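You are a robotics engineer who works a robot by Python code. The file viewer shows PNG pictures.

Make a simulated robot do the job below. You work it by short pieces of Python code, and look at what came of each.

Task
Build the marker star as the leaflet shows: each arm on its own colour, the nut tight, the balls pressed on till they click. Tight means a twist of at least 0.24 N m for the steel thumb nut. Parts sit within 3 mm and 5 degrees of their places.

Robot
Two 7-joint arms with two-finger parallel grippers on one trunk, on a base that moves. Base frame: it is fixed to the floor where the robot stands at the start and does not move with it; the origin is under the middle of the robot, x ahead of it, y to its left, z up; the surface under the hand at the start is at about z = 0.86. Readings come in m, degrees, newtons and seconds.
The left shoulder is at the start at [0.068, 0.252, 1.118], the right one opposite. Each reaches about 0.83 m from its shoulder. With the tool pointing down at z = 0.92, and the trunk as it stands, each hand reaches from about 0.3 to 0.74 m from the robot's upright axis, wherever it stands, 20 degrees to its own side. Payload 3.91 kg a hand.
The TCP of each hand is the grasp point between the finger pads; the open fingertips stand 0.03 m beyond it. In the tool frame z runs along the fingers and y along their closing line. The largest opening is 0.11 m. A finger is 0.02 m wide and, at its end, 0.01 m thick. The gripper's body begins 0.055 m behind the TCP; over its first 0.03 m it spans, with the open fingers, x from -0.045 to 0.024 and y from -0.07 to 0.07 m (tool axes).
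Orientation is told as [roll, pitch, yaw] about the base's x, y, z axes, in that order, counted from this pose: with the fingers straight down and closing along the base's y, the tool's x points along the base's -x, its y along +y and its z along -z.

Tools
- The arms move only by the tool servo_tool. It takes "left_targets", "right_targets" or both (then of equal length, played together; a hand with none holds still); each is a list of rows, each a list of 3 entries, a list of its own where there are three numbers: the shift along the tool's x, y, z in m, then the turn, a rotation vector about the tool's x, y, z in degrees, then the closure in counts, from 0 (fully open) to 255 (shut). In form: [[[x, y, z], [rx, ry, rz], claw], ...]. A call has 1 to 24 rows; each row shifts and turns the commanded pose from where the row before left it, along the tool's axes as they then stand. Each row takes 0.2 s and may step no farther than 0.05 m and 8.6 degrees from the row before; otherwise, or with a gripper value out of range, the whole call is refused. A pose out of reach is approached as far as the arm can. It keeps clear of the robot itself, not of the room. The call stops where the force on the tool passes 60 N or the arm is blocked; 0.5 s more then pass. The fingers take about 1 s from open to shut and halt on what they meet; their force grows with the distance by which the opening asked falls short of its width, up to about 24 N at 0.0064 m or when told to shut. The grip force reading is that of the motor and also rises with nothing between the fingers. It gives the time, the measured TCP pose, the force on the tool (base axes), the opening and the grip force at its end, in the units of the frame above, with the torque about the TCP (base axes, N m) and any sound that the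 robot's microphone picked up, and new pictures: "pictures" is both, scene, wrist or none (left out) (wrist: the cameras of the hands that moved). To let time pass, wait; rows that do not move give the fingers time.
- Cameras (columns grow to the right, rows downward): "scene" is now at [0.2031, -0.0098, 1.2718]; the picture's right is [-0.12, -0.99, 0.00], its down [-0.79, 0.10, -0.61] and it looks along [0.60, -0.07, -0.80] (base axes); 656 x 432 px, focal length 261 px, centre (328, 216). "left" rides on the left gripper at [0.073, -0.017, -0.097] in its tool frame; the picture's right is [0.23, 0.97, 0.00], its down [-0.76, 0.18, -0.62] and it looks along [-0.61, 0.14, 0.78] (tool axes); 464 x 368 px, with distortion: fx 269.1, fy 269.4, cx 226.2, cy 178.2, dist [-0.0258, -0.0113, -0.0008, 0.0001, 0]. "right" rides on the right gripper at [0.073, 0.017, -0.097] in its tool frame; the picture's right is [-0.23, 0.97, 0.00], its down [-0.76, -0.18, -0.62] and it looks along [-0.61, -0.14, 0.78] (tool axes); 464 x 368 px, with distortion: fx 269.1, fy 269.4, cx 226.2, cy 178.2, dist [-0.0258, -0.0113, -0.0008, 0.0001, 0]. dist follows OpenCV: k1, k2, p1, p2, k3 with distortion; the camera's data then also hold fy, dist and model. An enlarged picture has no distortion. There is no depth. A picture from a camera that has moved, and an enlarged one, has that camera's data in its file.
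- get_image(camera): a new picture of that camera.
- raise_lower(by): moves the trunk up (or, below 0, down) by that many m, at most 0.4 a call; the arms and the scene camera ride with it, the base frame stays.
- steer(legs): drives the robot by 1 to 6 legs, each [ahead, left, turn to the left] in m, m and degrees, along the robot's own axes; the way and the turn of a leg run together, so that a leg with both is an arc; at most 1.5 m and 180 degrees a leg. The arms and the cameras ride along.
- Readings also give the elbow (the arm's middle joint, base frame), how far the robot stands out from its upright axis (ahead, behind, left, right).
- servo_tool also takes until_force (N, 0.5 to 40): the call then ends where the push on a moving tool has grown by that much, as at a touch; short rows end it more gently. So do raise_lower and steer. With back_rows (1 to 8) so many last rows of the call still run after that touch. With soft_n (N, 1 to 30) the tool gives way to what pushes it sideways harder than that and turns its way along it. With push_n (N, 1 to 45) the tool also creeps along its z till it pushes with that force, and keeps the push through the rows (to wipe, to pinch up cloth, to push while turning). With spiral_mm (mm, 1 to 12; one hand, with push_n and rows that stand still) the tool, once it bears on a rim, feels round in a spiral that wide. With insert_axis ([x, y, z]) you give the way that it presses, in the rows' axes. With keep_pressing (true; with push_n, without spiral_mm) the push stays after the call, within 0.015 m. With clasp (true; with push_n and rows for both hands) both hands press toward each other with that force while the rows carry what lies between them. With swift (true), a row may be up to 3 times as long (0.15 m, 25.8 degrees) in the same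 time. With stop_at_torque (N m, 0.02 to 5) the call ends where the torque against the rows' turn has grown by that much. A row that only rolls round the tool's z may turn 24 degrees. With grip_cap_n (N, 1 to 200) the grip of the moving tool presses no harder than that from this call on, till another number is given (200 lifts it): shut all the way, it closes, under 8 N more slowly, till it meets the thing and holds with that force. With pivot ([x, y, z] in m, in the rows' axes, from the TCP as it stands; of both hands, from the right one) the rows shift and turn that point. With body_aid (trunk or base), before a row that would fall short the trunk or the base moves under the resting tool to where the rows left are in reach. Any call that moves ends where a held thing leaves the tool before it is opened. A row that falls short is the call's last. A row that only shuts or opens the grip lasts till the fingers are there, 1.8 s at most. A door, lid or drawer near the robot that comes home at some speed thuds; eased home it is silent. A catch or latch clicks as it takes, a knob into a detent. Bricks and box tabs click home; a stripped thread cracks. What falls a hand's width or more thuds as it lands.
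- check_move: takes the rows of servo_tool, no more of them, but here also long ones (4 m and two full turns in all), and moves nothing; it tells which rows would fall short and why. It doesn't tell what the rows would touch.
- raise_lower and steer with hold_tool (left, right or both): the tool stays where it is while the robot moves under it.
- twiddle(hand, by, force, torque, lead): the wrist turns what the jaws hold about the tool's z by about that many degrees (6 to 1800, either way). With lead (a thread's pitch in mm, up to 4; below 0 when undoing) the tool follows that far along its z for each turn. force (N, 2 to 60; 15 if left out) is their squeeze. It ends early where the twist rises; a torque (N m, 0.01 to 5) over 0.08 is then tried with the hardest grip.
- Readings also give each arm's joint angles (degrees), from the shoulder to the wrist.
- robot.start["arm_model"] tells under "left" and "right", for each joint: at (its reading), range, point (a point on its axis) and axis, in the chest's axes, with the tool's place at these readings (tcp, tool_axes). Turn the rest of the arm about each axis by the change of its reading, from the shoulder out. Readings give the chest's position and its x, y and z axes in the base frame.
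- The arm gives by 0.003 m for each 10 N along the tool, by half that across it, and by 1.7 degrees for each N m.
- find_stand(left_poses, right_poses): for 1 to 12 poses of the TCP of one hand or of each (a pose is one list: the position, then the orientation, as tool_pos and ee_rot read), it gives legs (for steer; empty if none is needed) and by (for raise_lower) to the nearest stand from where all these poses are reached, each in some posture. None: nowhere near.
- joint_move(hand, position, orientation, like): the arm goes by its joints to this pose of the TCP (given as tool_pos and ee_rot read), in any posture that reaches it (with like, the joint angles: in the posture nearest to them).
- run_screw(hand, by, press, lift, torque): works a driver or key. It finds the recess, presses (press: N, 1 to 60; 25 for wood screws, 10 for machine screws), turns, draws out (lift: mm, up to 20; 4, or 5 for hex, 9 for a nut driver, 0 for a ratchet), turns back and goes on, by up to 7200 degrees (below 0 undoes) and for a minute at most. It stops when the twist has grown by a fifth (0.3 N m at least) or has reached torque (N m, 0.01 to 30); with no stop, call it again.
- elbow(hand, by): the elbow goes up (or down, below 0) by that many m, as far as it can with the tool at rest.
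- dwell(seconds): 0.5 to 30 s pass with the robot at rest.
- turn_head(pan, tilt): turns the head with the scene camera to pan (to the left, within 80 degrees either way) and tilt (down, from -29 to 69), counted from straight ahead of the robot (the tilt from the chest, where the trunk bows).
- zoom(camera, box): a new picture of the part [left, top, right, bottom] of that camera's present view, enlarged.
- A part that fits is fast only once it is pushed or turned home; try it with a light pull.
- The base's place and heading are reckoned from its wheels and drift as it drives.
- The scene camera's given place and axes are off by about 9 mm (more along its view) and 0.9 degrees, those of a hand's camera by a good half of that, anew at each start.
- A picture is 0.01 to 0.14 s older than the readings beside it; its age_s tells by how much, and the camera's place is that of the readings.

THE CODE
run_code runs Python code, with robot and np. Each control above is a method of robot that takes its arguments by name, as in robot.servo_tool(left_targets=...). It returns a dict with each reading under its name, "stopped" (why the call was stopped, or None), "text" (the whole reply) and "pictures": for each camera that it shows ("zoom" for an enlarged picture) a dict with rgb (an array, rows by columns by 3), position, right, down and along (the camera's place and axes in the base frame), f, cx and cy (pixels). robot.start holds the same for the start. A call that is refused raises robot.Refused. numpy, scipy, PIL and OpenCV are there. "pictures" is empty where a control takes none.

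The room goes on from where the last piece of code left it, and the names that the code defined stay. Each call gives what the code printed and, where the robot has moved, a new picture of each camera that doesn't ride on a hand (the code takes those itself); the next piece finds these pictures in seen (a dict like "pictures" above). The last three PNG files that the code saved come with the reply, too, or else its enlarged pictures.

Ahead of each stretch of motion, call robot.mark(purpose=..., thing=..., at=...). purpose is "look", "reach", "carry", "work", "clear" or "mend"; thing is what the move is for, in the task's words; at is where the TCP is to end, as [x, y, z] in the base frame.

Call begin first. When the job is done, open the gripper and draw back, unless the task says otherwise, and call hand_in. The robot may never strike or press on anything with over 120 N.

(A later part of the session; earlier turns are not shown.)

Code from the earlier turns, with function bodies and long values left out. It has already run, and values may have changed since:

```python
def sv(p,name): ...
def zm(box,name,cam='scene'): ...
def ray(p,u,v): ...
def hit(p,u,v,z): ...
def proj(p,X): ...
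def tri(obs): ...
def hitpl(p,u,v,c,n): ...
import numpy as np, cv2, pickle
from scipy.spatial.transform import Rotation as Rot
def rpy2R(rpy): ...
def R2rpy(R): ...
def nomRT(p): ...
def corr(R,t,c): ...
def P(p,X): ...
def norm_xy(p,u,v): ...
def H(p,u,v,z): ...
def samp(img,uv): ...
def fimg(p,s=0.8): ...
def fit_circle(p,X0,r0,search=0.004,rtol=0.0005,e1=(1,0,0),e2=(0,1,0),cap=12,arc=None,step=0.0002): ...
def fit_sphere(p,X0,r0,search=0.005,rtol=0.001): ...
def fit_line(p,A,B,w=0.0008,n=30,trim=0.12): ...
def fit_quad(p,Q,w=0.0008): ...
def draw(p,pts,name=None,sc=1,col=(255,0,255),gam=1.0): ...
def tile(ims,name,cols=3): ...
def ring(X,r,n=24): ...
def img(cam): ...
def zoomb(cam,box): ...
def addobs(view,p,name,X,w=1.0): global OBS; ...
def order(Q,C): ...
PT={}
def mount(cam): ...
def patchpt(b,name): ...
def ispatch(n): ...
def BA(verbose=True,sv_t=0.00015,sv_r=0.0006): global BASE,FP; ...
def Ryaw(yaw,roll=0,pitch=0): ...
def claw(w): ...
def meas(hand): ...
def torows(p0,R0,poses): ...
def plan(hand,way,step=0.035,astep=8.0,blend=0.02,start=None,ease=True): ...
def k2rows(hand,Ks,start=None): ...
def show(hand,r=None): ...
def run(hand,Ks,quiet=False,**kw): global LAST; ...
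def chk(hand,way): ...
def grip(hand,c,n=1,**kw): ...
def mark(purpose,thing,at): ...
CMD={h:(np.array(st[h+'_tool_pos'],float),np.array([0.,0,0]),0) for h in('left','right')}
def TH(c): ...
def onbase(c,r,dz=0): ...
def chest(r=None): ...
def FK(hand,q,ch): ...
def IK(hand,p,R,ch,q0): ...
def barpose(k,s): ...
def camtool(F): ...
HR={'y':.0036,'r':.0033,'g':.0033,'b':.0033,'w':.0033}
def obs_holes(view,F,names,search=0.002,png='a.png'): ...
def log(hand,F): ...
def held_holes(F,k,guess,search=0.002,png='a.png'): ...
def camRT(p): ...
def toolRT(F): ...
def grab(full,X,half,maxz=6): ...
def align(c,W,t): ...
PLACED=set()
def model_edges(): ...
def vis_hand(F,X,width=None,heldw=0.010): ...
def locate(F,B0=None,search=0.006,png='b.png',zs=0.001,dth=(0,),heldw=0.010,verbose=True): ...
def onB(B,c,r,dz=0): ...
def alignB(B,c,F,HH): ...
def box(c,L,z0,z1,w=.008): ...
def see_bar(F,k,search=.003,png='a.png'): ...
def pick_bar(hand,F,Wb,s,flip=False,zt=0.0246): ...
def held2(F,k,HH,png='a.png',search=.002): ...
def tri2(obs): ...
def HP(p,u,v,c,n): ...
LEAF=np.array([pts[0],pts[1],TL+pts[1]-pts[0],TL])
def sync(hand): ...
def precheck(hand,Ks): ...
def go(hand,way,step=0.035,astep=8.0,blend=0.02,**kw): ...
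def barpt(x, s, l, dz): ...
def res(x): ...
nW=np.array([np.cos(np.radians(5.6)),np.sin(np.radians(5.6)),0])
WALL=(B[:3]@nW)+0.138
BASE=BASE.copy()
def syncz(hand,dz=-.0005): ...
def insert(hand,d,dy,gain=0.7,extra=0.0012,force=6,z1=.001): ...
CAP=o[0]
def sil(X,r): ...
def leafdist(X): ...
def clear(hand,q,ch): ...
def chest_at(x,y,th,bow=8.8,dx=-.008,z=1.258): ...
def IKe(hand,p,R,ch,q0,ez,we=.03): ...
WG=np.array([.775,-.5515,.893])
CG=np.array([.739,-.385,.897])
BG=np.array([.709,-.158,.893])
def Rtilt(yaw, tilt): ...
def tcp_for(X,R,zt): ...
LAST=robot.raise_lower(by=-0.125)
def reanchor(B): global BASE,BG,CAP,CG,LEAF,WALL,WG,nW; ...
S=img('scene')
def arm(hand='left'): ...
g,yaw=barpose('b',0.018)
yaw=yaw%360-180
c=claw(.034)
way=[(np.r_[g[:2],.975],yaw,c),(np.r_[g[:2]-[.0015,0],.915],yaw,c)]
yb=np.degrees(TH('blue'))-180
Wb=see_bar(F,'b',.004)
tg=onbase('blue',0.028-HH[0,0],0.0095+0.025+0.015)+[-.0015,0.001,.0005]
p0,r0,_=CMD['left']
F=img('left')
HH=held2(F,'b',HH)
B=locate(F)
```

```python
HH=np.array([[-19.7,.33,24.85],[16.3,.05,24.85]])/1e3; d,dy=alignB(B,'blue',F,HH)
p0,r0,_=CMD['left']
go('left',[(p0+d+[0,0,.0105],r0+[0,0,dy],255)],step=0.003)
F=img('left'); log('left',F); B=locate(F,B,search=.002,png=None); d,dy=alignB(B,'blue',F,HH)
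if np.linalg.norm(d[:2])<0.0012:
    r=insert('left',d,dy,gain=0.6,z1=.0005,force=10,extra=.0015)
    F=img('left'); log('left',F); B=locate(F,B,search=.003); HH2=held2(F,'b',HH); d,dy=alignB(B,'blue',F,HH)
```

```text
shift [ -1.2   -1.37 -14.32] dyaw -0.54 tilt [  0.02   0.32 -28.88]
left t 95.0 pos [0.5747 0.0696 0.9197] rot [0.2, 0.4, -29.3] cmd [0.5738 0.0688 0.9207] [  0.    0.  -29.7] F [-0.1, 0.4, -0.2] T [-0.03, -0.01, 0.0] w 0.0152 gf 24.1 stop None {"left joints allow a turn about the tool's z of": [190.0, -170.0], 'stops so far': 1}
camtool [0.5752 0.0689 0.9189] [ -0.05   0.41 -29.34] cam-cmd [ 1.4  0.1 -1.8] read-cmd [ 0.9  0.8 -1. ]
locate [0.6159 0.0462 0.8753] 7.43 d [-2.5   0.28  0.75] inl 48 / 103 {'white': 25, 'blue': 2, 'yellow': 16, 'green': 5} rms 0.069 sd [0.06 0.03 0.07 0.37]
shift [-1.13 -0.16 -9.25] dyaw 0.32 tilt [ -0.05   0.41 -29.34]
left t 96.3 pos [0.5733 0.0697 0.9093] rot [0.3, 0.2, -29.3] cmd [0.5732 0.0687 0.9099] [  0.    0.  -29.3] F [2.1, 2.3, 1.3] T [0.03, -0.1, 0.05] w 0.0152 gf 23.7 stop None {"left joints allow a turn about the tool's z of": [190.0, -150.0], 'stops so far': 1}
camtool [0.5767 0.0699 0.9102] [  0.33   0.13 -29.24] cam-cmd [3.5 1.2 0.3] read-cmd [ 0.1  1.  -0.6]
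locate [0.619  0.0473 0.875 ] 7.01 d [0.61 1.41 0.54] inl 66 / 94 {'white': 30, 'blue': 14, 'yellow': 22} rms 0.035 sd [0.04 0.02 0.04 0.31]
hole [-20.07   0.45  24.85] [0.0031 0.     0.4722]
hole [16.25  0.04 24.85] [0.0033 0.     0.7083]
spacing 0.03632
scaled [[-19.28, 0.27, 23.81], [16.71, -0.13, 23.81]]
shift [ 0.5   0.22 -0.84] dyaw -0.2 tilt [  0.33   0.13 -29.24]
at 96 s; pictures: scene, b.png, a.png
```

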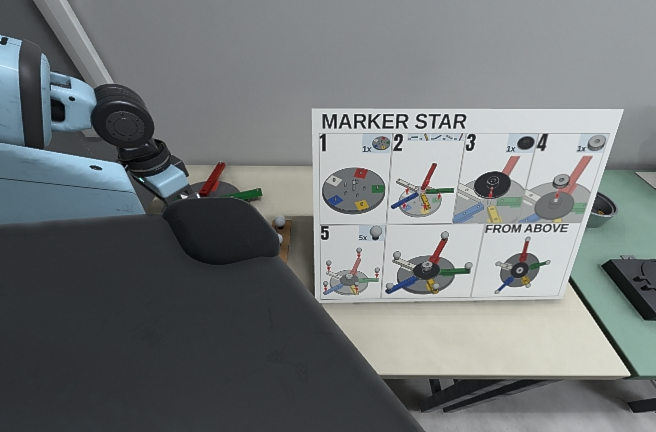

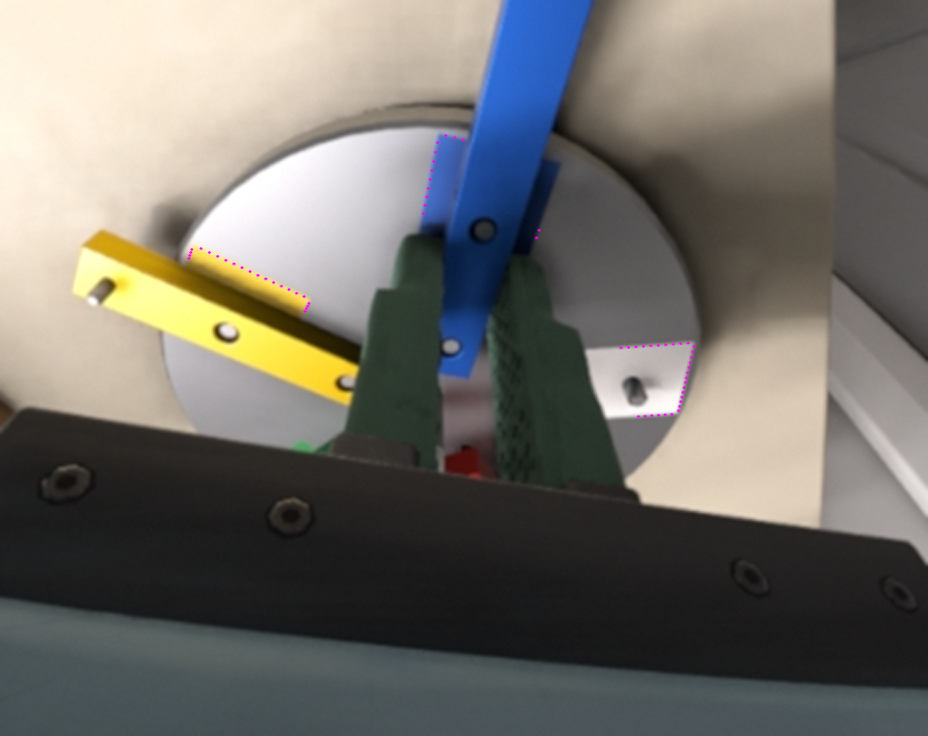

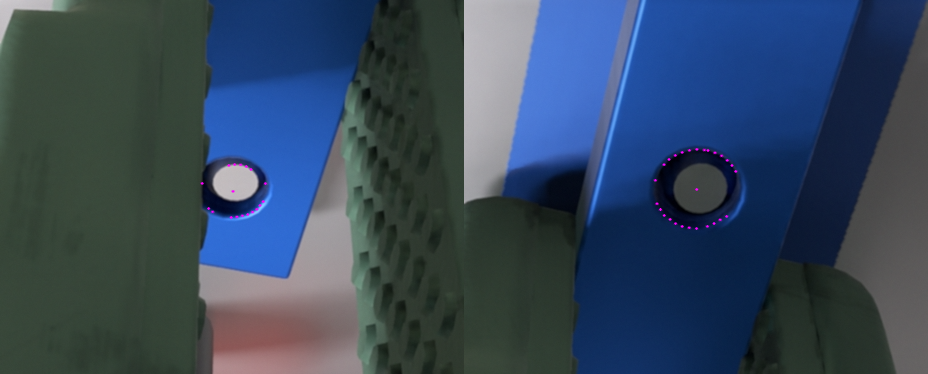

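```python
p0,r0,_=CMD['left']; c=claw(.032); p1=p0+[.0005,.0005,-.0012]
run('left',[np.r_[p1,r0,255]]*2+[np.r_[p1,r0,c]]); arm()
PLACED.add('blue')
F=img('left'); B=locate(F,B,search=.003,png=None)
tile([grab(F,onB(B,'blue',r_,.01),.012)['rgb'] for r_ in(.028,.064)]+[F['rgb']],'a.png')
def jac(hand,q,ch):
    a,b,_=FK(hand,q,ch); Jm=np.zeros((6,7))
    for i in range(7):
        d=q.copy(); d[i]+=.01; a2,b2,_=FK(hand,d,ch); Jm[:,i]=np.r_[a2-a,Rot.from_matrix(b2@b.T).as_rotvec()]/np.radians(.01)
    return a,b,Jm
def sim(hand,Ks,q=None,ch=None,start=None,every=1,show=True):
    q=np.array(LAST[hand+'_joint angles'] if q is None else q,float); ch=ch or chest(); k0=np.r_[(start or CMD[hand])[0],(start or CMD[hand])[1],0]; out=[]
    for i,k in enumerate(Ks):
        for s in(.25,.5,.75,1,1):
            kk=k0+(k-k0)*s; a,b,Jm=jac(hand,q,ch); e=np.r_[kk[:3]-a,Rot.from_matrix(rpy2R(kk[3:6])@b.T).as_rotvec()]
            q=q+np.degrees(Jm.T@np.linalg.solve(Jm@Jm.T+1e-5*np.eye(6),e))
        k0=k; out.append(q.copy())
        if show and(i%every==0 or i==len(Ks)-1): print(i,k[:3].round(3),k[3:6].round(0),q.round(0),FK(hand,q,ch)[2][3].round(3),np.round(clear(hand,q,ch),3))
    return out
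st0=(np.array([.5984,-.0123,.991]),np.array([0,0,8.4]),0)
sim('left',plan('left',way,start=st0),q=[68.8,128.4,-48.1,135.2,110.2,-69.7,66.7],start=st0,every=20)
aW=np.degrees(np.arctan2(nW[1],nW[0])); tW=np.array([-nW[1],nW[0],0]); gw,_=barpose('w',.039); print(gw,WALL-gw@nW,aW)
def cor(dw,s,z): return nW*(WALL-dw)+tW*s+[0,0,z]
sW=gw@tW+.017
wayW=[(CMD['left'][0]+[0,0,.06],CMD['left'][1],c),(cor(.125,-.22,.99),[0,20,aW+45],c),(cor(.115,-.36,.97),[0,50,aW+90],claw(.085)),(cor(.105,sW+.02,.94),[0,50,aW+90],claw(.085)),(cor(.085,sW,.8874),[0,50,aW+90],claw(.085))]
Ks=plan('left',wayW); qs=sim('left',Ks,every=2)
try: print(precheck('left',Ks))
except Exception as e: print(e)
```

```text
left t 97.2 pos [0.5759 0.0698 0.9086] rot [0.2, 0.2, -29.4] cmd [0.5737 0.0692 0.9087] [  0.    0.  -29.3] F [-0.6, -0.1, -0.7] T [0.0, 0.02, 0.0] w 0.0323 gf 0.1 stop None {'left_mean force': [0.46, -0.04, 1.72], 'right_mean force': [-0.12, -0.27, 0.22], "left joints allow a turn about the tool's z of": [190.0, -150.0], 'stops so far': 1}
q [ 79.6 133.2 -78.8 136.5  95.3 -59.3  19.2] elbow [0.3774, 0.248, 1.2533] clear leaf,wall [0.213 0.161]
locate [0.6179 0.046  0.8732] 7.07 d [-0.5   0.11 -1.26] inl 71 / 89 {'white': 23, 'blue': 31, 'yellow': 17} rms 0.046 sd [0.04 0.02 0.05 0.39]
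0 [ 0.611 -0.026  0.989] [0. 0. 8.] [ 66. 125. -44. 133. 110. -71.  69.] [0.442 0.216 1.269] [0.111 0.146]
7 [ 0.723 -0.15   0.915] [0. 0. 8.] [ -1. 116.  10. 107. 107. -64.  75.] [0.586 0.094 1.234] [0.079 0.048]
[ 0.8048 -0.5423  0.8682] 0.05846829326114389 6.1018180677630784
0 [0.574 0.069 0.928] [  0.   0. -29.] [ 80. 135. -75. 137.  99. -62.  17.] [0.365 0.248 1.258] [0.209 0.162]
2 [0.586 0.046 0.971] [  0.   2. -21.] [ 77. 134. -63. 135. 108. -70.  27.] [0.38  0.241 1.267] [0.182 0.155]
4 [0.61  0.006 0.975] [ 0.  6. -6.] [ 70. 125. -52. 129. 112. -75.  47.] [0.436 0.225 1.258] [0.148 0.125]
6 [ 0.633 -0.035  0.979] [ 0. 10. 10.] [ 63. 116. -42. 123. 115. -79.  66.] [0.482 0.209 1.236] [0.117 0.094]
8 [ 0.656 -0.076  0.983] [ 0. 13. 25.] [ 57. 107. -31. 116. 116. -84.  84.] [0.52  0.194 1.203] [0.069 0.065]
10 [ 0.679 -0.117  0.987] [ 0. 17. 40.] [ 52.  95. -19. 110. 113. -90. 103.] [0.552 0.176 1.147] [0.075 0.042]
12 [ 0.697 -0.158  0.988] [ 0. 23. 55.] [ 57.  81. -15. 105. 106. -95. 120.] [0.574 0.149 1.082] [0.053 0.026]
14 [ 0.705 -0.198  0.983] [ 0. 31. 68.] [ 56.  78. -14. 105. 106. -85. 132.] [0.577 0.141 1.065] [0.063 0.023]
16 [ 0.712 -0.238  0.977] [ 0. 40. 81.] [ 52.  76. -13. 107. 104. -72. 144.] [0.575 0.138 1.051] [0.074 0.027]
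18 [ 0.72  -0.281  0.971] [ 0. 48. 94.] [ 50.  72. -14. 111.  93. -58. 160.] [0.575 0.13  1.03 ] [0.081 0.041]
20 [ 0.73  -0.348  0.962] [ 0. 50. 96.] [ 63.  59. -23. 105.  80. -62. 166.] [0.593 0.063 0.986] [0.08  0.042]
22 [ 0.74  -0.416  0.953] [ 0. 50. 96.] [ 73.  48. -30.  96.  73. -64. 166.] [ 0.604 -0.007  0.969] [0.082 0.039]
24 [ 0.75  -0.483  0.944] [ 0. 50. 96.] [ 80.  37. -35.  83.  68. -63. 164.] [ 0.605 -0.076  0.968] [0.084 0.036]
26 [ 0.771 -0.524  0.901] [ 0. 50. 96.] [ 83.  30. -37.  68.  68. -58. 155.] [ 0.596 -0.121  0.965] [0.051 0.02 ]
27 [ 0.777 -0.528  0.887] [ 0. 50. 96.] [ 83.  28. -37.  65.  68. -57. 153.] [ 0.593 -0.129  0.963] [0.045 0.015]
every row is in reach
at 97 s; pictures: scene, a.png
```

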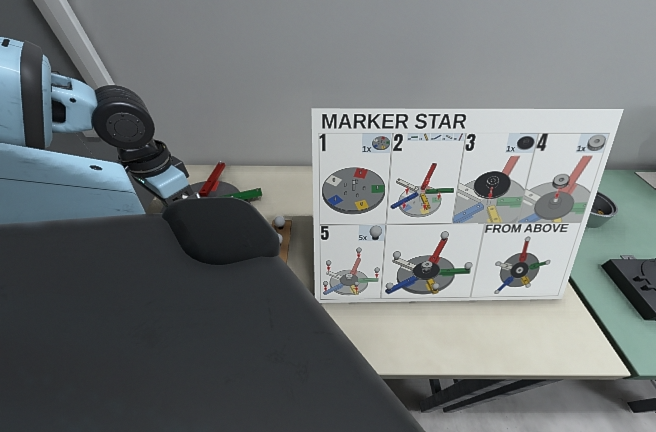

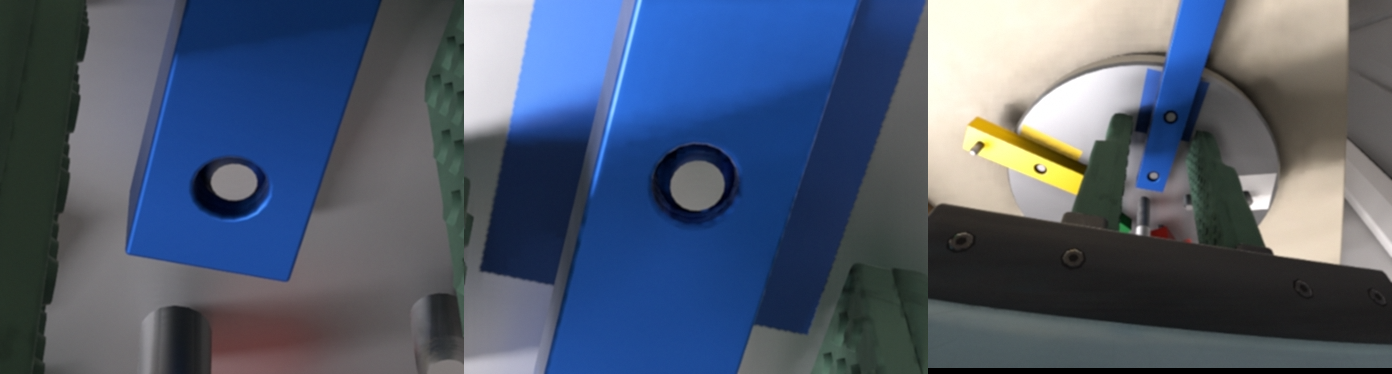

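```python
mark('reach','white arm',wayW[-1][0])
wayW[1]=(cor(.135,-.22,.99),[0,22,aW+45],c)
Ks=plan('left',wayW[:4])
run('left',Ks[:16]); arm(); KsR=Ks[16:]
sim('left',KsR,every=2)
F=img('left'); log('left',F); sv(F,'a.png')
```

```text
left t 100.8 pos [ 0.7073 -0.2228  0.9759] rot [0.3, 37.2, 75.8] cmd [ 0.7046 -0.2225  0.9791] [ 0.  37.2 75.6] F [-0.2, 0.1, 0.4] T [-0.02, 0.03, -0.03] w 0.0603 gf 0.2 stop None {"left joints allow a turn about the tool's z of": [310.0, -30.0], 'stops so far': 1}
q [ 54.7  79.7 -17.6 106.1 108.2 -73.2 137.9] elbow [0.5765, 0.1433, 1.0699] clear leaf,wall [0.07  0.025]
0 [ 0.71  -0.243  0.976] [ 0. 41. 82.] [ 53.  79. -17. 108. 106. -66. 145.] [0.574 0.145 1.066] [0.073 0.031]
2 [ 0.721 -0.291  0.969] [ 0. 50. 95.] [ 54.  74. -20. 111.  92. -54. 163.] [0.579 0.128 1.038] [0.081 0.044]
4 [ 0.732 -0.359  0.96 ] [ 0. 50. 96.] [ 67.  59. -28. 104.  80. -60. 167.] [0.598 0.057 0.993] [0.08  0.042]
6 [ 0.742 -0.427  0.951] [ 0. 50. 96.] [ 76.  48. -34.  94.  73. -62. 167.] [ 0.608 -0.014  0.976] [0.082 0.039]
8 [ 0.752 -0.495  0.942] [ 0. 50. 96.] [ 83.  37. -38.  81.  69. -61. 164.] [ 0.608 -0.084  0.976] [0.079 0.036]
9 [ 0.755 -0.51   0.94 ] [ 0. 50. 96.] [ 84.  34. -39.  77.  68. -61. 163.] [ 0.607 -0.1    0.978] [0.067 0.035]
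camtool [ 0.7072 -0.2233  0.9765] [ 0.44 37.13 75.92] cam-cmd [ 2.6 -0.8 -2.6] read-cmd [ 2.7 -0.3 -3.2]
at 101 s; pictures: scene, a.png
```

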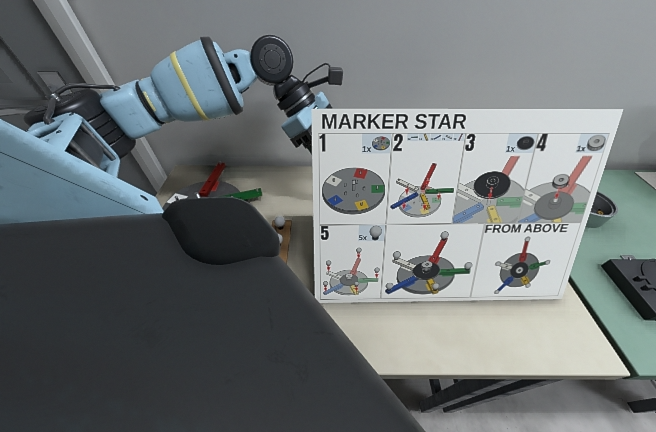

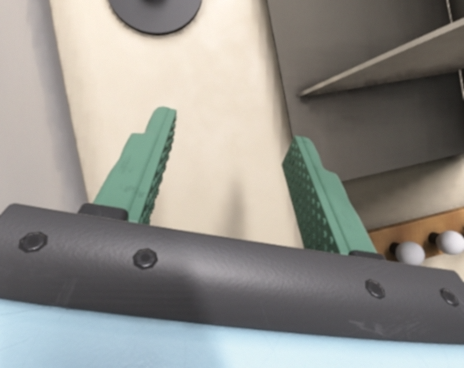

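```python
LAST=robot.elbow(hand='left',by=0.05); show('left'); arm()
Kall=plan('left',[(k[:3],k[3:6],k[6]) for k in KsR]+[wayW[4]],ease=False)
sim('left',Kall,every=2);
```

```text
left t 103.0 pos [ 0.7076 -0.223   0.9757] rot [0.2, 37.3, 75.8] cmd [ 0.7046 -0.2225  0.9791] [ 0.  37.2 75.6] F [-0.4, -0.9, -1.1] T [0.01, 0.0, -0.01] w 0.0603 gf 0.1 stop None {'stops so far': 1}
q [106.   86.2 -75.8 106.2 115.7 -64.6 134.1] elbow [0.5757, 0.1512, 1.1183] clear leaf,wall [0.069 0.027]
0 [ 0.71  -0.243  0.976] [ 0. 41. 82.] [105.  86. -76. 108. 114. -56. 141.] [0.574 0.15  1.115] [0.073 0.031]
2 [ 0.722 -0.295  0.969] [ 0. 49. 95.] [103.  82. -79. 110. 102. -40. 160.] [0.586 0.131 1.107] [0.081 0.043]
4 [ 0.732 -0.363  0.96 ] [ 0. 50. 96.] [104.  71. -80. 103.  94. -39. 168.] [0.616 0.073 1.093] [0.078 0.042]
6 [ 0.743 -0.431  0.951] [ 0. 50. 96.] [106.  59. -81.  93.  91. -39. 170.] [0.634 0.008 1.082] [0.077 0.039]
8 [ 0.753 -0.499  0.942] [ 0. 50. 96.] [106.  47. -81.  80.  91. -39. 169.] [ 0.638 -0.062  1.074] [0.073 0.036]
10 [ 0.777 -0.528  0.887] [ 0. 50. 96.] [101.  38. -79.  64.  96. -37. 156.] [ 0.627 -0.107  1.045] [0.056 0.015]
at 103 s; pictures: scene
```

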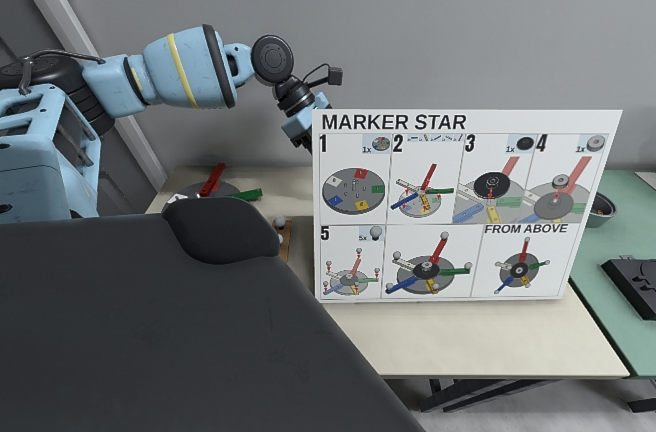

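```python
cW=claw(.085); sW=gw@tW+.0145+.003
way=[(cor(.118,-.36,.97),[0,45,aW+78],cW),(cor(.108,sW+.012,.935),[0,45,aW+87],cW)]
sim('left',plan('left',way+[(cor(.085,sW,.889),[0,45,aW+90],cW)],step=.028),every=3)
go('left',way,step=.028); arm()
F=img('left'); log('left',F); Wb=see_bar(F,'w',.006)
draw(F,[[cor(.02,s,.8585) for s in np.linspace(-.75,-.45,30)]],'b.png',2)
```

```text
0 [ 0.708 -0.237  0.977] [ 0. 39. 78.] [106.  85. -76. 106. 115. -62. 136.] [0.577 0.146 1.115] [0.069 0.028]
3 [ 0.722 -0.316  0.965] [ 0. 45. 85.] [105.  76. -78. 103. 109. -50. 148.] [0.605 0.099 1.101] [0.08 0.03]
6 [ 0.734 -0.395  0.954] [ 0. 45. 88.] [106.  63. -80.  94. 101. -48. 157.] [0.63  0.029 1.089] [0.082 0.031]
9 [ 0.746 -0.474  0.942] [ 0. 45. 91.] [108.  49. -81.  81.  96. -46. 162.] [ 0.639 -0.049  1.082] [0.075 0.032]
12 [ 0.771 -0.526  0.9  ] [ 0. 45. 95.] [105.  38. -82.  65.  95. -42. 159.] [ 0.63  -0.112  1.062] [0.05  0.019]
13 [ 0.777 -0.528  0.889] [ 0. 45. 96.] [104.  37. -82.  63.  96. -42. 158.] [ 0.628 -0.118  1.057] [0.045 0.015]
left t 105.8 pos [ 0.7516 -0.5182  0.9309] rot [0.0, 45.0, 93.2] cmd [ 0.7524 -0.5182  0.935 ] [ 0.  45.  93.1] F [0.8, 0.8, 0.4] T [-0.02, -0.03, -0.03] w 0.0837 gf 0.2 stop None {"left joints allow a turn about the tool's z of": [330.0, -10.0], 'stops so far': 1}
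q [108.1  41.1 -82.3  72.5  94.3 -44.8 163. ] elbow [0.6348, -0.093, 1.077] clear leaf,wall [0.059 0.035]
camtool [ 0.7518 -0.5183  0.9302] [ 0.07 45.03 93.23] cam-cmd [-0.7 -0.1 -4.8] read-cmd [-0.8  0.  -4.1]
wi [ 3.41 -2.01  0.  ] [0.0036 0.     0.5   ]
wo [-0.33 -4.92  0.  ] [0.0032 0.     0.3889]
at 106 s; pictures: scene, a.png, b.png
```

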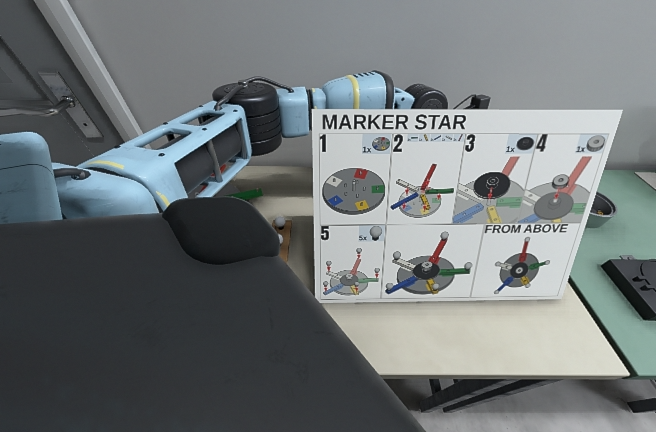

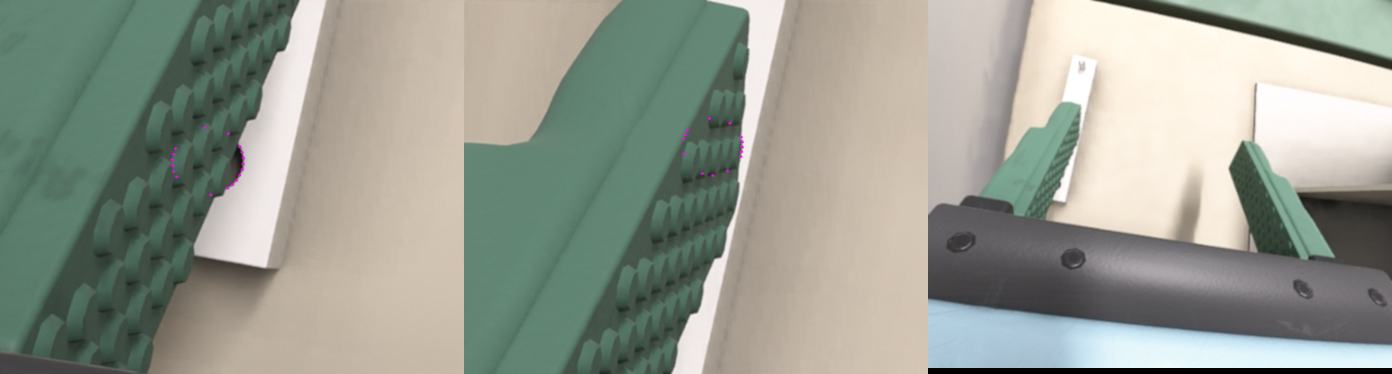

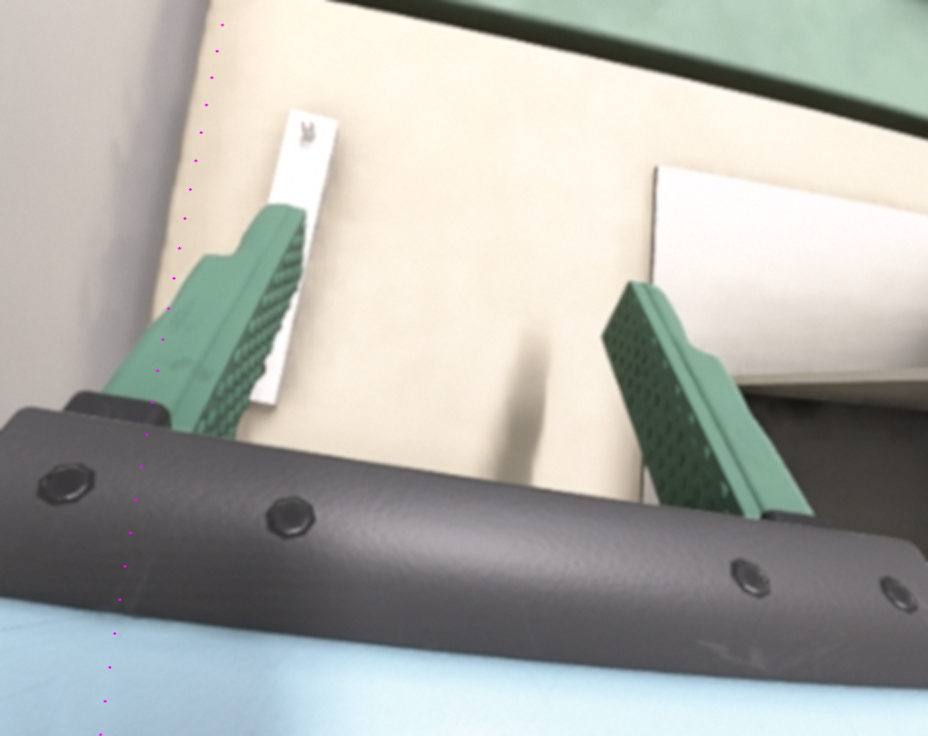

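```python
z=.8682
c1,c2,c3=[H(F,u/2-.25,v/2-.25,z) for u,v in[(291,109),(338,121),(273,405)]]
pa=grab(F,(c1+c2)/2,.015); pb2=grab(F,c3,.015)
tile([draw(pa,[c1,c2],gam=2.2),draw(pb2,[c3],gam=2.2)],'a.png')
print(c1,c2,c3,np.linalg.norm(c1-c2),np.linalg.norm(c3-c2),[WALL-x@nW for x in(c1,c2,c3)],'edge',[WALL-H(F,u/2,v/2,.8585)@nW for u,v in[(209,10),(155,300)]], 'foot',WALL-H(F,327,100,.861)@nW)
```

```text
[ 0.8182 -0.5926  0.8682] [ 0.8023 -0.5931  0.8682] [ 0.7988 -0.4957  0.8682] 0.015877288438888814 0.09745299973963102 [np.float64(0.050524214342852036), np.float64(0.06635760354315723), np.float64(0.059508468000711856)] edge [np.float64(0.014867888192792722), np.float64(0.015682834200447804)] foot 0.1867340075890105
at 106 s; pictures: a.png
```

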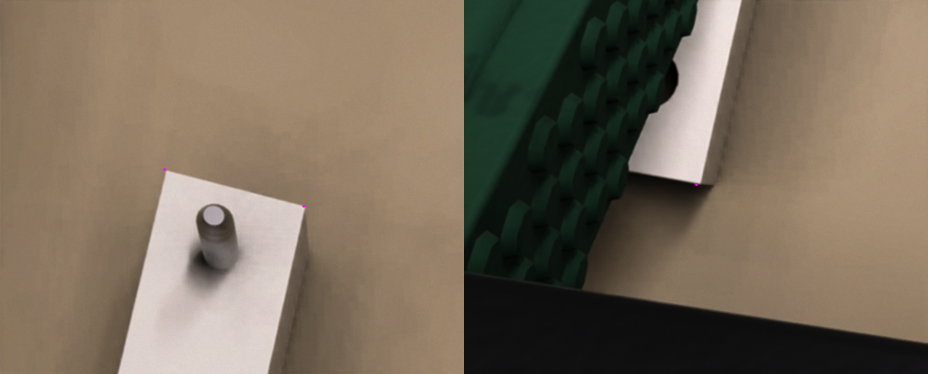

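```python
u=(c2-c3)/np.linalg.norm(c2-c3); nn=np.array([-u[1],u[0],0]); PT['wi']=c3+u*.0098+nn*.008; PT['wo']=PT['wi']+u*.036
gw,_=barpose('w',.040); Rt,t=toolRT(F)
goal=gw-nW*.0265+tW*.0145; goal[2]=.8888
p0,r0,_=CMD['left']; tg=p0+goal-t; rW=np.array([0,45,aW+90])
go('left',[(tg+[0,0,.022],rW,cW),(tg+[0,0,.003],rW,cW)],step=.01,blend=.008); arm()
F=img('left'); log('left',F); Wb=see_bar(F,'w',.003); print(np.linalg.norm(Wb[0]-Wb[1]),camRT(F)[1])
```

```text
left t 107.7 pos [ 0.7822 -0.5329  0.894 ] rot [0.3, 45.2, 96.3] cmd [ 0.7814 -0.5335  0.8966] [ 0.  45.  96.1] F [1.1, 0.1, -0.7] T [-0.02, 0.0, -0.02] w 0.0837 gf 0.1 stop None {"left joints allow a turn about the tool's z of": [320.0, -20.0], 'stops so far': 1}
q [104.4  35.1 -80.3  59.8  95.7 -42.9 156.9] elbow [0.6236, -0.126, 1.057] clear leaf,wall [0.038 0.011]
camtool [ 0.7824 -0.5318  0.8937] [ 0.24 44.86 96.5 ] cam-cmd [ 1.   1.7 -2.9] read-cmd [ 0.8  0.6 -2.6]
wi [-0.56  1.57  0.  ] [0.0034 0.     1.    ]
wo [-0.52  1.72  0.  ] [0.0034 0.     1.    ]
0.035849520818328526 [ 0.8002 -0.513   1.0082]
at 108 s; pictures: scene, a.png
```

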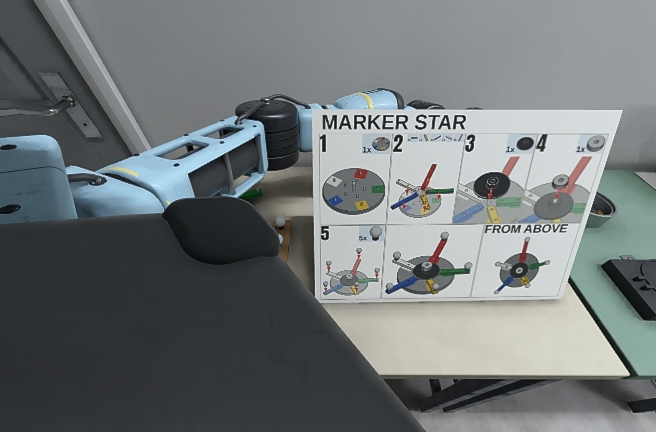

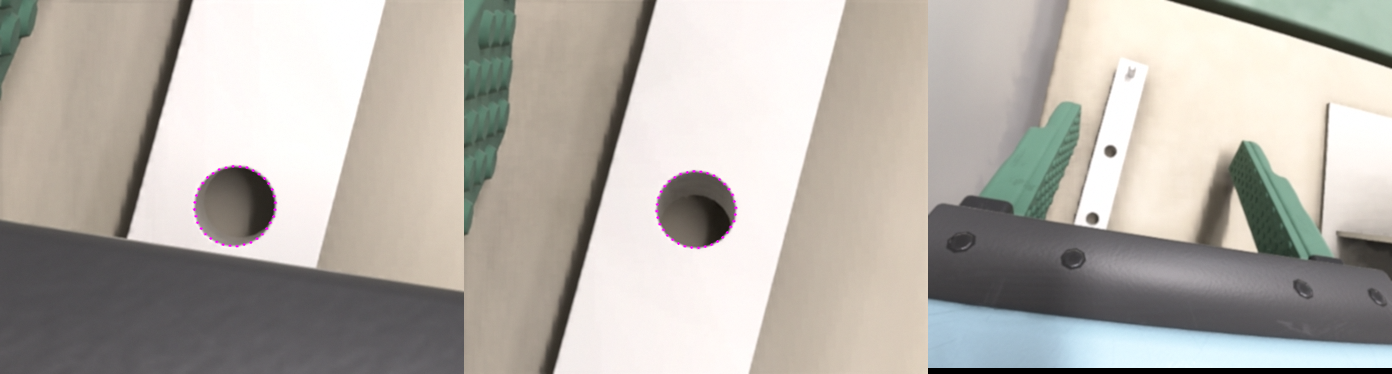

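```python
p0,r0,_=CMD['left']; p1=p0-[0,0,.0053]
Ks=[np.r_[p0-[0,0,.003],r0,cW],np.r_[p1,r0,cW],np.r_[p1,r0,cW]]+[np.r_[p1,r0,claw(w)] for w in(.074,.064,.054,.044,.034,.024,.014)]+[np.r_[p1,r0,255]]
run('left',Ks); arm()
F=img('left'); log('left',F); tile([F['rgb'],zoomb('left',[150,50,330,240])['rgb']],'a.png')
```

```text
left t 111.9 pos [ 0.7825 -0.5327  0.8881] rot [0.1, 45.2, 96.4] cmd [ 0.7814 -0.5335  0.8913] [ 0.  45.  96.1] F [-0.6, 0.6, 0.5] T [0.04, 0.0, 0.02] w 0.0154 gf 24.0 stop None {'left_mean force': [0.02, 0.03, 0.18], 'right_mean force': [-0.01, -0.01, -0.02], "left joints allow a turn about the tool's z of": [320.0, -20.0], 'stops so far': 1}
q [103.8  35.  -80.2  59.6  95.6 -42.4 156.6] elbow [0.6263, -0.125, 1.0518] clear leaf,wall [0.038 0.011]
camtool [ 0.7837 -0.5332  0.888 ] [ 0.06 45.06 96.33] cam-cmd [ 2.3  0.3 -3.3] read-cmd [ 1.1  0.8 -3.2]
at 112 s; pictures: scene, a.png
```

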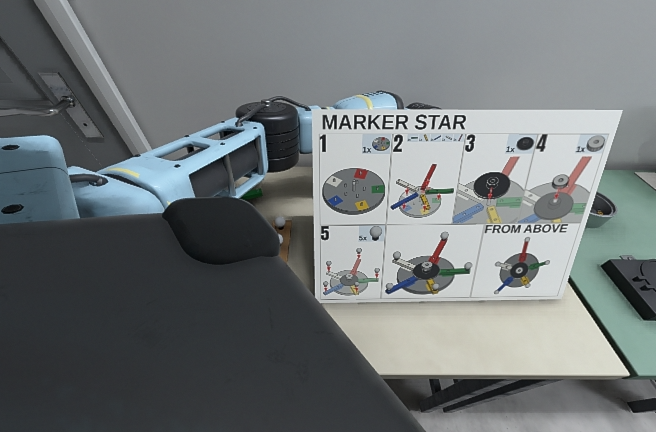

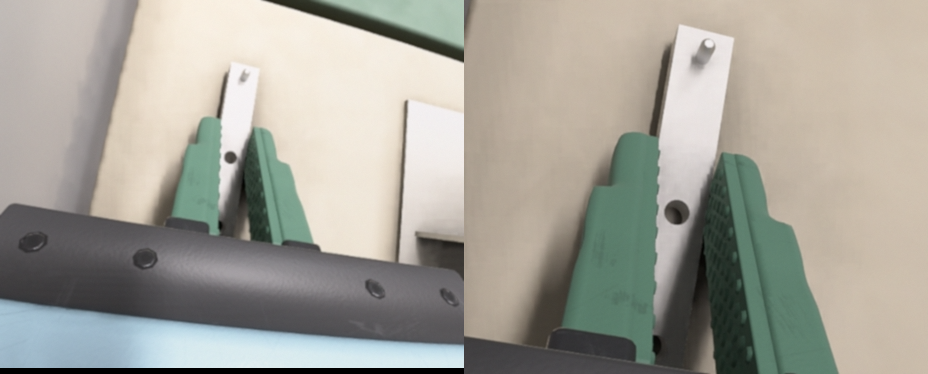

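```python
zt=.8677; Rt,t=toolRT(F)
X=H(F,230,157,zt); o=fit_circle(grab(F,X,.012),X,.0034,.002); print(o[:4]); wo=o[0]
u=-tW; nn=np.array([-u[1],u[0],0]); L=.0976-.046
Q=np.array([wo+u*.02-nn*.008,wo+u*L-nn*.008,wo+u*L+nn*.008,wo+u*.02+nn*.008]); pq_=grab(F,Q.mean(0),.025)
l1=fit_line(pq_,Q[0],Q[1],.0012); l2=fit_line(pq_,Q[3],Q[2],.0012); l3=fit_line(pq_,Q[1],Q[2],.0015); print(l1,l2,l3)
draw(pq_,[np.linspace(l[0],l[1],10) for l in(l1,l2,l3)],'a.png',1.5)
m=(l1[1]+l2[1])/2; u=(m-wo)/np.linalg.norm(m-wo); print('dir',np.degrees(np.arctan2(u[1],u[0])),np.linalg.norm(l1[1]-l2[1]))
HW=np.array([Rt.T@(wo-u*.036-t),Rt.T@(wo-t)]); print(HW*1e3); FW0=F; ZW0=zoomb('left',[150,50,330,240])
yW=np.degrees(TH('white'))-180; Rp=rpy2R([0,45,yW]); tp=onbase('white',.064,.0095)-Rp@HW[1]; print(tp)
p0,r0,_=CMD['left']
wayO=[(p0-nW*.015+[0,0,.05],r0,255),(cor(.118,-.36,.97),[0,45,aW+78],255),(cor(.135,-.22,.995),[0,22,aW+40],255),(np.array([.655,-.03,1.01]),[0,10,-20],255),(tp+[0,-.01,.07],[0,42,yW+4],255),(tp+[0,0,.045],[0,45,yW],255),(tp+[0,0,.003],[0,45,yW],255)]
Ks=plan('left',wayO); qs=sim('left',Ks,every=3)
try: print(precheck('left',Ks))
except Exception as e: print(e)
print('stud top in tool',[(Rp.T@(x-tp)*1e3).round(1) for x in ring(BASE[:3]+[0,0,.038],.004,4)])
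```

```text
(array([ 0.7848, -0.5442,  0.8677]), np.float64(0.003386595346575293), np.float64(1.782152598130298e-05), np.float64(1.0))
(array([ 0.7791, -0.5649,  0.8677]), array([ 0.7826, -0.5963,  0.8677]), np.float64(1.0)) (array([ 0.7949, -0.5632,  0.8677]), array([ 0.7984, -0.5946,  0.8677]), np.float64(1.0)) (array([ 0.7823, -0.5965,  0.8677]), array([ 0.7982, -0.5947,  0.8677]), np.float64(1.0))
dir -83.6230327035147 0.015851543050118107
[[-31.9817   0.1719  -3.2787]
 [ -6.5532   0.1178  22.2044]]
[0.6285 0.0978 0.9043]
0 [ 0.776 -0.534  0.91 ] [ 0. 45. 96.] [106.  36. -81.  62.  95. -44. 160.] [ 0.628 -0.123  1.064] [0.041 0.016]
3 [ 0.752 -0.46   0.95 ] [ 0. 45. 92.] [108.  51. -80.  83.  95. -47. 163.] [ 0.639 -0.036  1.084] [0.078 0.027]
6 [ 0.732 -0.358  0.962] [ 0. 45. 88.] [105.  68. -78.  98. 103. -49. 154.] [0.62  0.062 1.093] [0.084 0.028]
9 [ 0.712 -0.261  0.974] [ 0. 41. 77.] [104.  82. -75. 104. 115. -60. 137.] [0.588 0.129 1.11 ] [0.072 0.026]
12 [ 0.695 -0.188  0.988] [ 0. 29. 57.] [108.  85. -73. 104. 116. -82. 119.] [0.577 0.146 1.119] [0.049 0.023]
15 [ 0.681 -0.129  0.997] [ 0. 20. 35.] [110.  89. -72. 106. 113. -96. 100.] [0.565 0.162 1.124] [0.07  0.031]
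18 [ 0.67  -0.087  1.003] [ 0. 16. 12.] [ 111.   92.  -71.  109.  110. -104.   77.] [0.552 0.176 1.128] [0.067 0.043]
21 [ 0.659 -0.045  1.008] [  0.  12. -12.] [ 111.   98.  -71.  115.  106. -108.   53.] [0.529 0.199 1.132] [0.111 0.064]
24 [ 0.65  -0.008  1.003] [  0.  16. -35.] [ 111.  100.  -72.  116.  103. -114.   27.] [0.516 0.21  1.134] [0.134 0.066]
27 [0.642 0.026 0.993] [  0.  25. -57.] [ 108.  101.  -73.  118.   97. -120.    5.] [0.513 0.212 1.135] [0.145 0.065]
30 [0.635 0.059 0.983] [  0.  34. -78.] [ 105.  104.  -75.  125.   85. -123.  -16.] [0.5   0.221 1.14 ] [0.123 0.086]
33 [0.628 0.094 0.957] [   0.   44. -100.] [  99.  110.  -81.  135.   65. -117.  -33.] [0.474 0.237 1.154] [0.121 0.104]
35 [0.628 0.098 0.907] [   0.   45. -101.] [  94.  108.  -88.  134.   59. -110.  -29.] [0.485 0.23  1.151] [0.131 0.105]
every row is in reach
stud top in tool [array([-31.1,   4. , -42.7]), array([-28.9,  -0.7, -40.4]), array([-32.2,  -3.8, -43.7]), array([-34.4,   0.9, -46. ])]
at 112 s; pictures: scene, a.png
```

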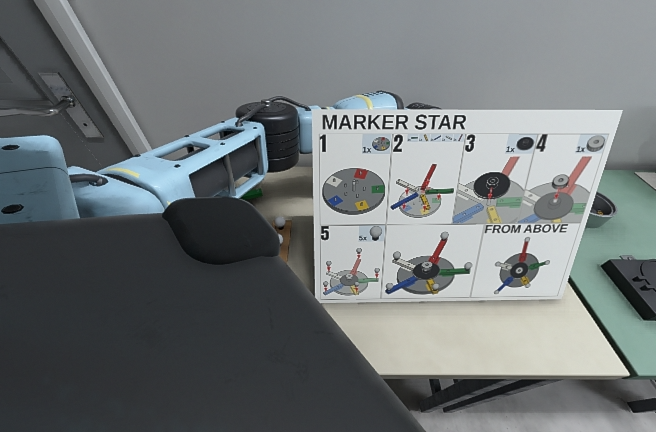

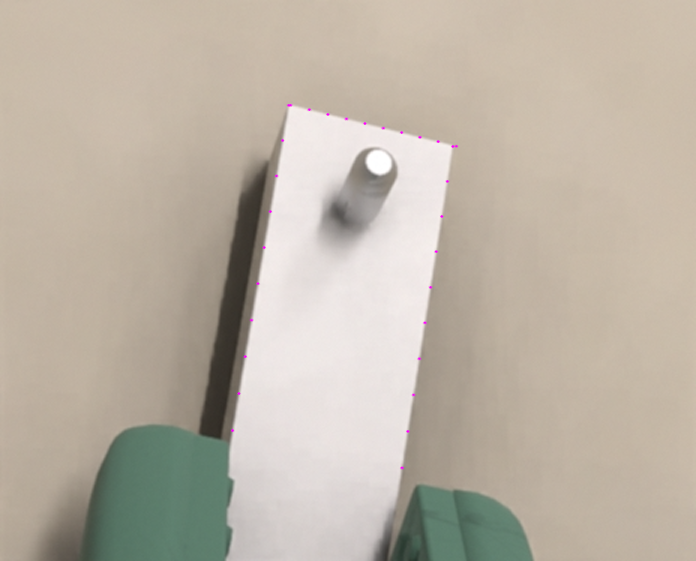

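```python
wayO[-2:]=[(tp+[-.002,0,.05],[0,45,yW],255),(tp+[-.002,0,.021],[0,45,yW],255)]
Ks=plan('left',wayO); print(len(Ks),precheck('left',Ks))
mark('carry','white arm',tp)
r=run('left',Ks[:21]); arm()
assert not r['stopped'] and r['left_grip_width']>.012
print(precheck('left',Ks[21:])); r=run('left',Ks[21:]); arm()
F=img('left'); log('left',F); ZW1=zoomb('left',[150,50,330,240]); tile([ZW0['rgb'],ZW1['rgb']],'a.png'); B=locate(F,heldw=0); d,dy=alignB(B,'white',F,HW)
```

```text
36 every row is in reach
left t 116.7 pos [ 0.6631 -0.0642  1.0042] rot [0.0, 13.4, -1.6] cmd [ 0.6635 -0.0626  1.0058] [ 0.  13.3 -1.7] F [0.1, -0.7, -0.5] T [0.01, -0.01, -0.03] w 0.0154 gf 23.9 stop None {"left joints allow a turn about the tool's z of": [230.0, -100.0], 'stops so far': 1}
q [ 104.7   95.1  -65.3  112.6  107.6 -106.1   63.5] elbow [0.5397, 0.1905, 1.1339] clear leaf,wall [0.102 0.055]
every row is in reach
left t 120.0 pos [0.6255 0.0979 0.9209] rot [-0.3, 45.0, -101.1] cmd [0.6265 0.0978 0.9253] [   0.    45.  -101.1] F [0.3, 0.7, -0.5] T [0.0, -0.04, 0.02] w 0.0154 gf 23.9 stop None {"left joints allow a turn about the tool's z of": [150.0, -200.0], 'stops so far': 1}
q [ 55.9 113.9 -56.6 135.   67.8 -97.8 -23.1] elbow [0.4966, 0.2019, 1.2282] clear leaf,wall [0.126 0.107]
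camtool [0.6281 0.0978 0.9216] [  -0.3    45.01 -101.17] cam-cmd [ 1.6 -0.  -3.7] read-cmd [-1.   0.1 -4.4]
locate [0.6176 0.0484 0.8734] 6.99 d [-0.76  2.48 -1.06] inl 22 / 34 {'white': 0, 'blue': 22} rms 0.026 sd [0.16 0.16 0.37 3.05]
shift [ -0.41   2.5  -18.37] dyaw -0.13 tilt [  -0.3    45.01 -101.17]
at 120 s; pictures: scene, a.png, b.png
```

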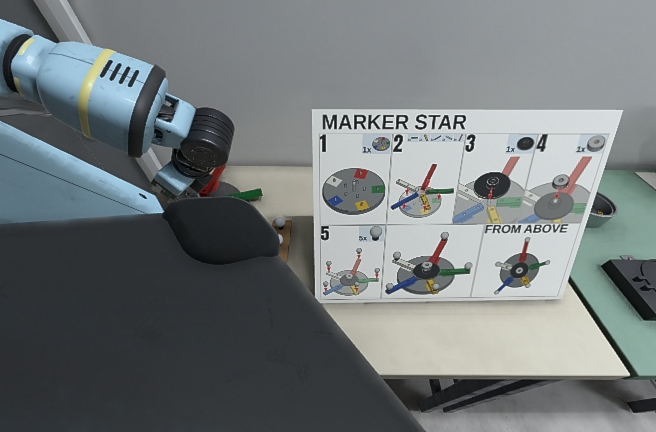

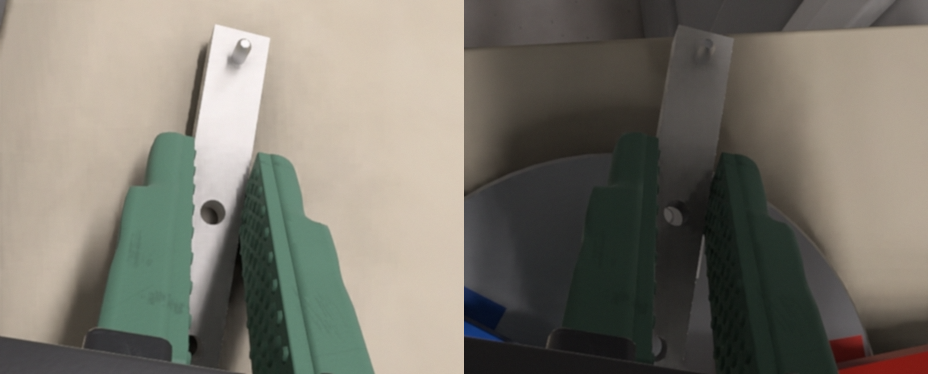

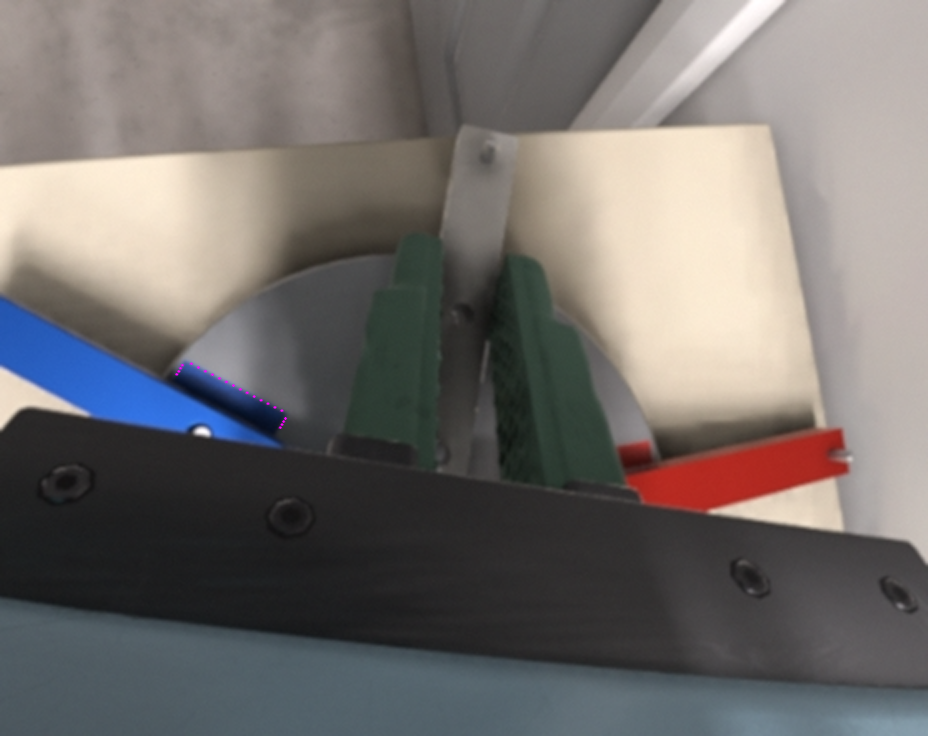

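```python
_model_edges=model_edges; _vis_hand=vis_hand
RIM=[(28,66),(90,132)]
def model_edges():
    E,N=_model_edges(); a=np.radians(np.concatenate([np.arange(k*72+14,k*72+59,2.) for k in range(5)])); U=np.c_[np.cos(a),np.sin(a)]
    return np.vstack([E,U*RRIM]),np.vstack([N,U])
RRIM=.083
def vis_white(F,X,width=None,heldw=0):
    uv=P(F,X); m=np.ones((368,464),np.uint8)
    cv2.fillPoly(m,[np.array([(0,200),(163,222),(163,213),(170,213),(184,140),(196,113),(228,55),(264,60),(256,122),(275,127),(279,156),(293,163),(313,238),(324,245),(464,268),(464,368),(0,368)])],0)
    ok=(uv[:,0]>4)&(uv[:,0]<459)&(uv[:,1]>4)&(uv[:,1]<363); ij=np.clip(uv.round().astype(int),0,[463,367]); return ok&(m[ij[:,1],ij[:,0]]>0)
vis_hand=vis_white
B=locate(F,B,search=.001,zs=.002)
Rt,t=toolRT(F); W=t+HW@Rt.T
pa=grab(F,W[1],.008); o=fit_circle(pa,W[1],.0034,.001,.0001); print(((o[0]-W[1])*1e3).round(2),o[1:4])
pi_=grab(F,W[0],.008)
tile([draw(pa,[ring(W[1],.0034),ring(onB(B,'white',.064,.0087),.0021,12)],gam=.6),draw(pi_,[ring(W[0],.0034),ring(onB(B,'white',.028,.0087),.0021,12)],gam=.6),draw(grab(F,onB(B,'red',.08)+tW*.025,.02),[ring(B[:3],.083,200)],gam=.6)],'a.png')
d,dy=alignB(B,'white',F,HW)
```

```text
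locate [0.6166 0.0488 0.875 ] 6.76 d [-1.75  2.87  0.51] inl 49 / 63 {'red': 15, 'white': 8, 'blue': 26} rms 0.097 sd [0.04 0.03 0.07 0.5 ]
[-0.14 -0.36  0.  ] (np.float64(0.0031667098055589626), np.float64(3.3157032289266206e-05), np.float64(0.6388888888888888))
shift [ -1.19   2.85 -16.81] dyaw -0.36 tilt [  -0.3    45.01 -101.17]
at 120 s; pictures: b.png, a.png
```

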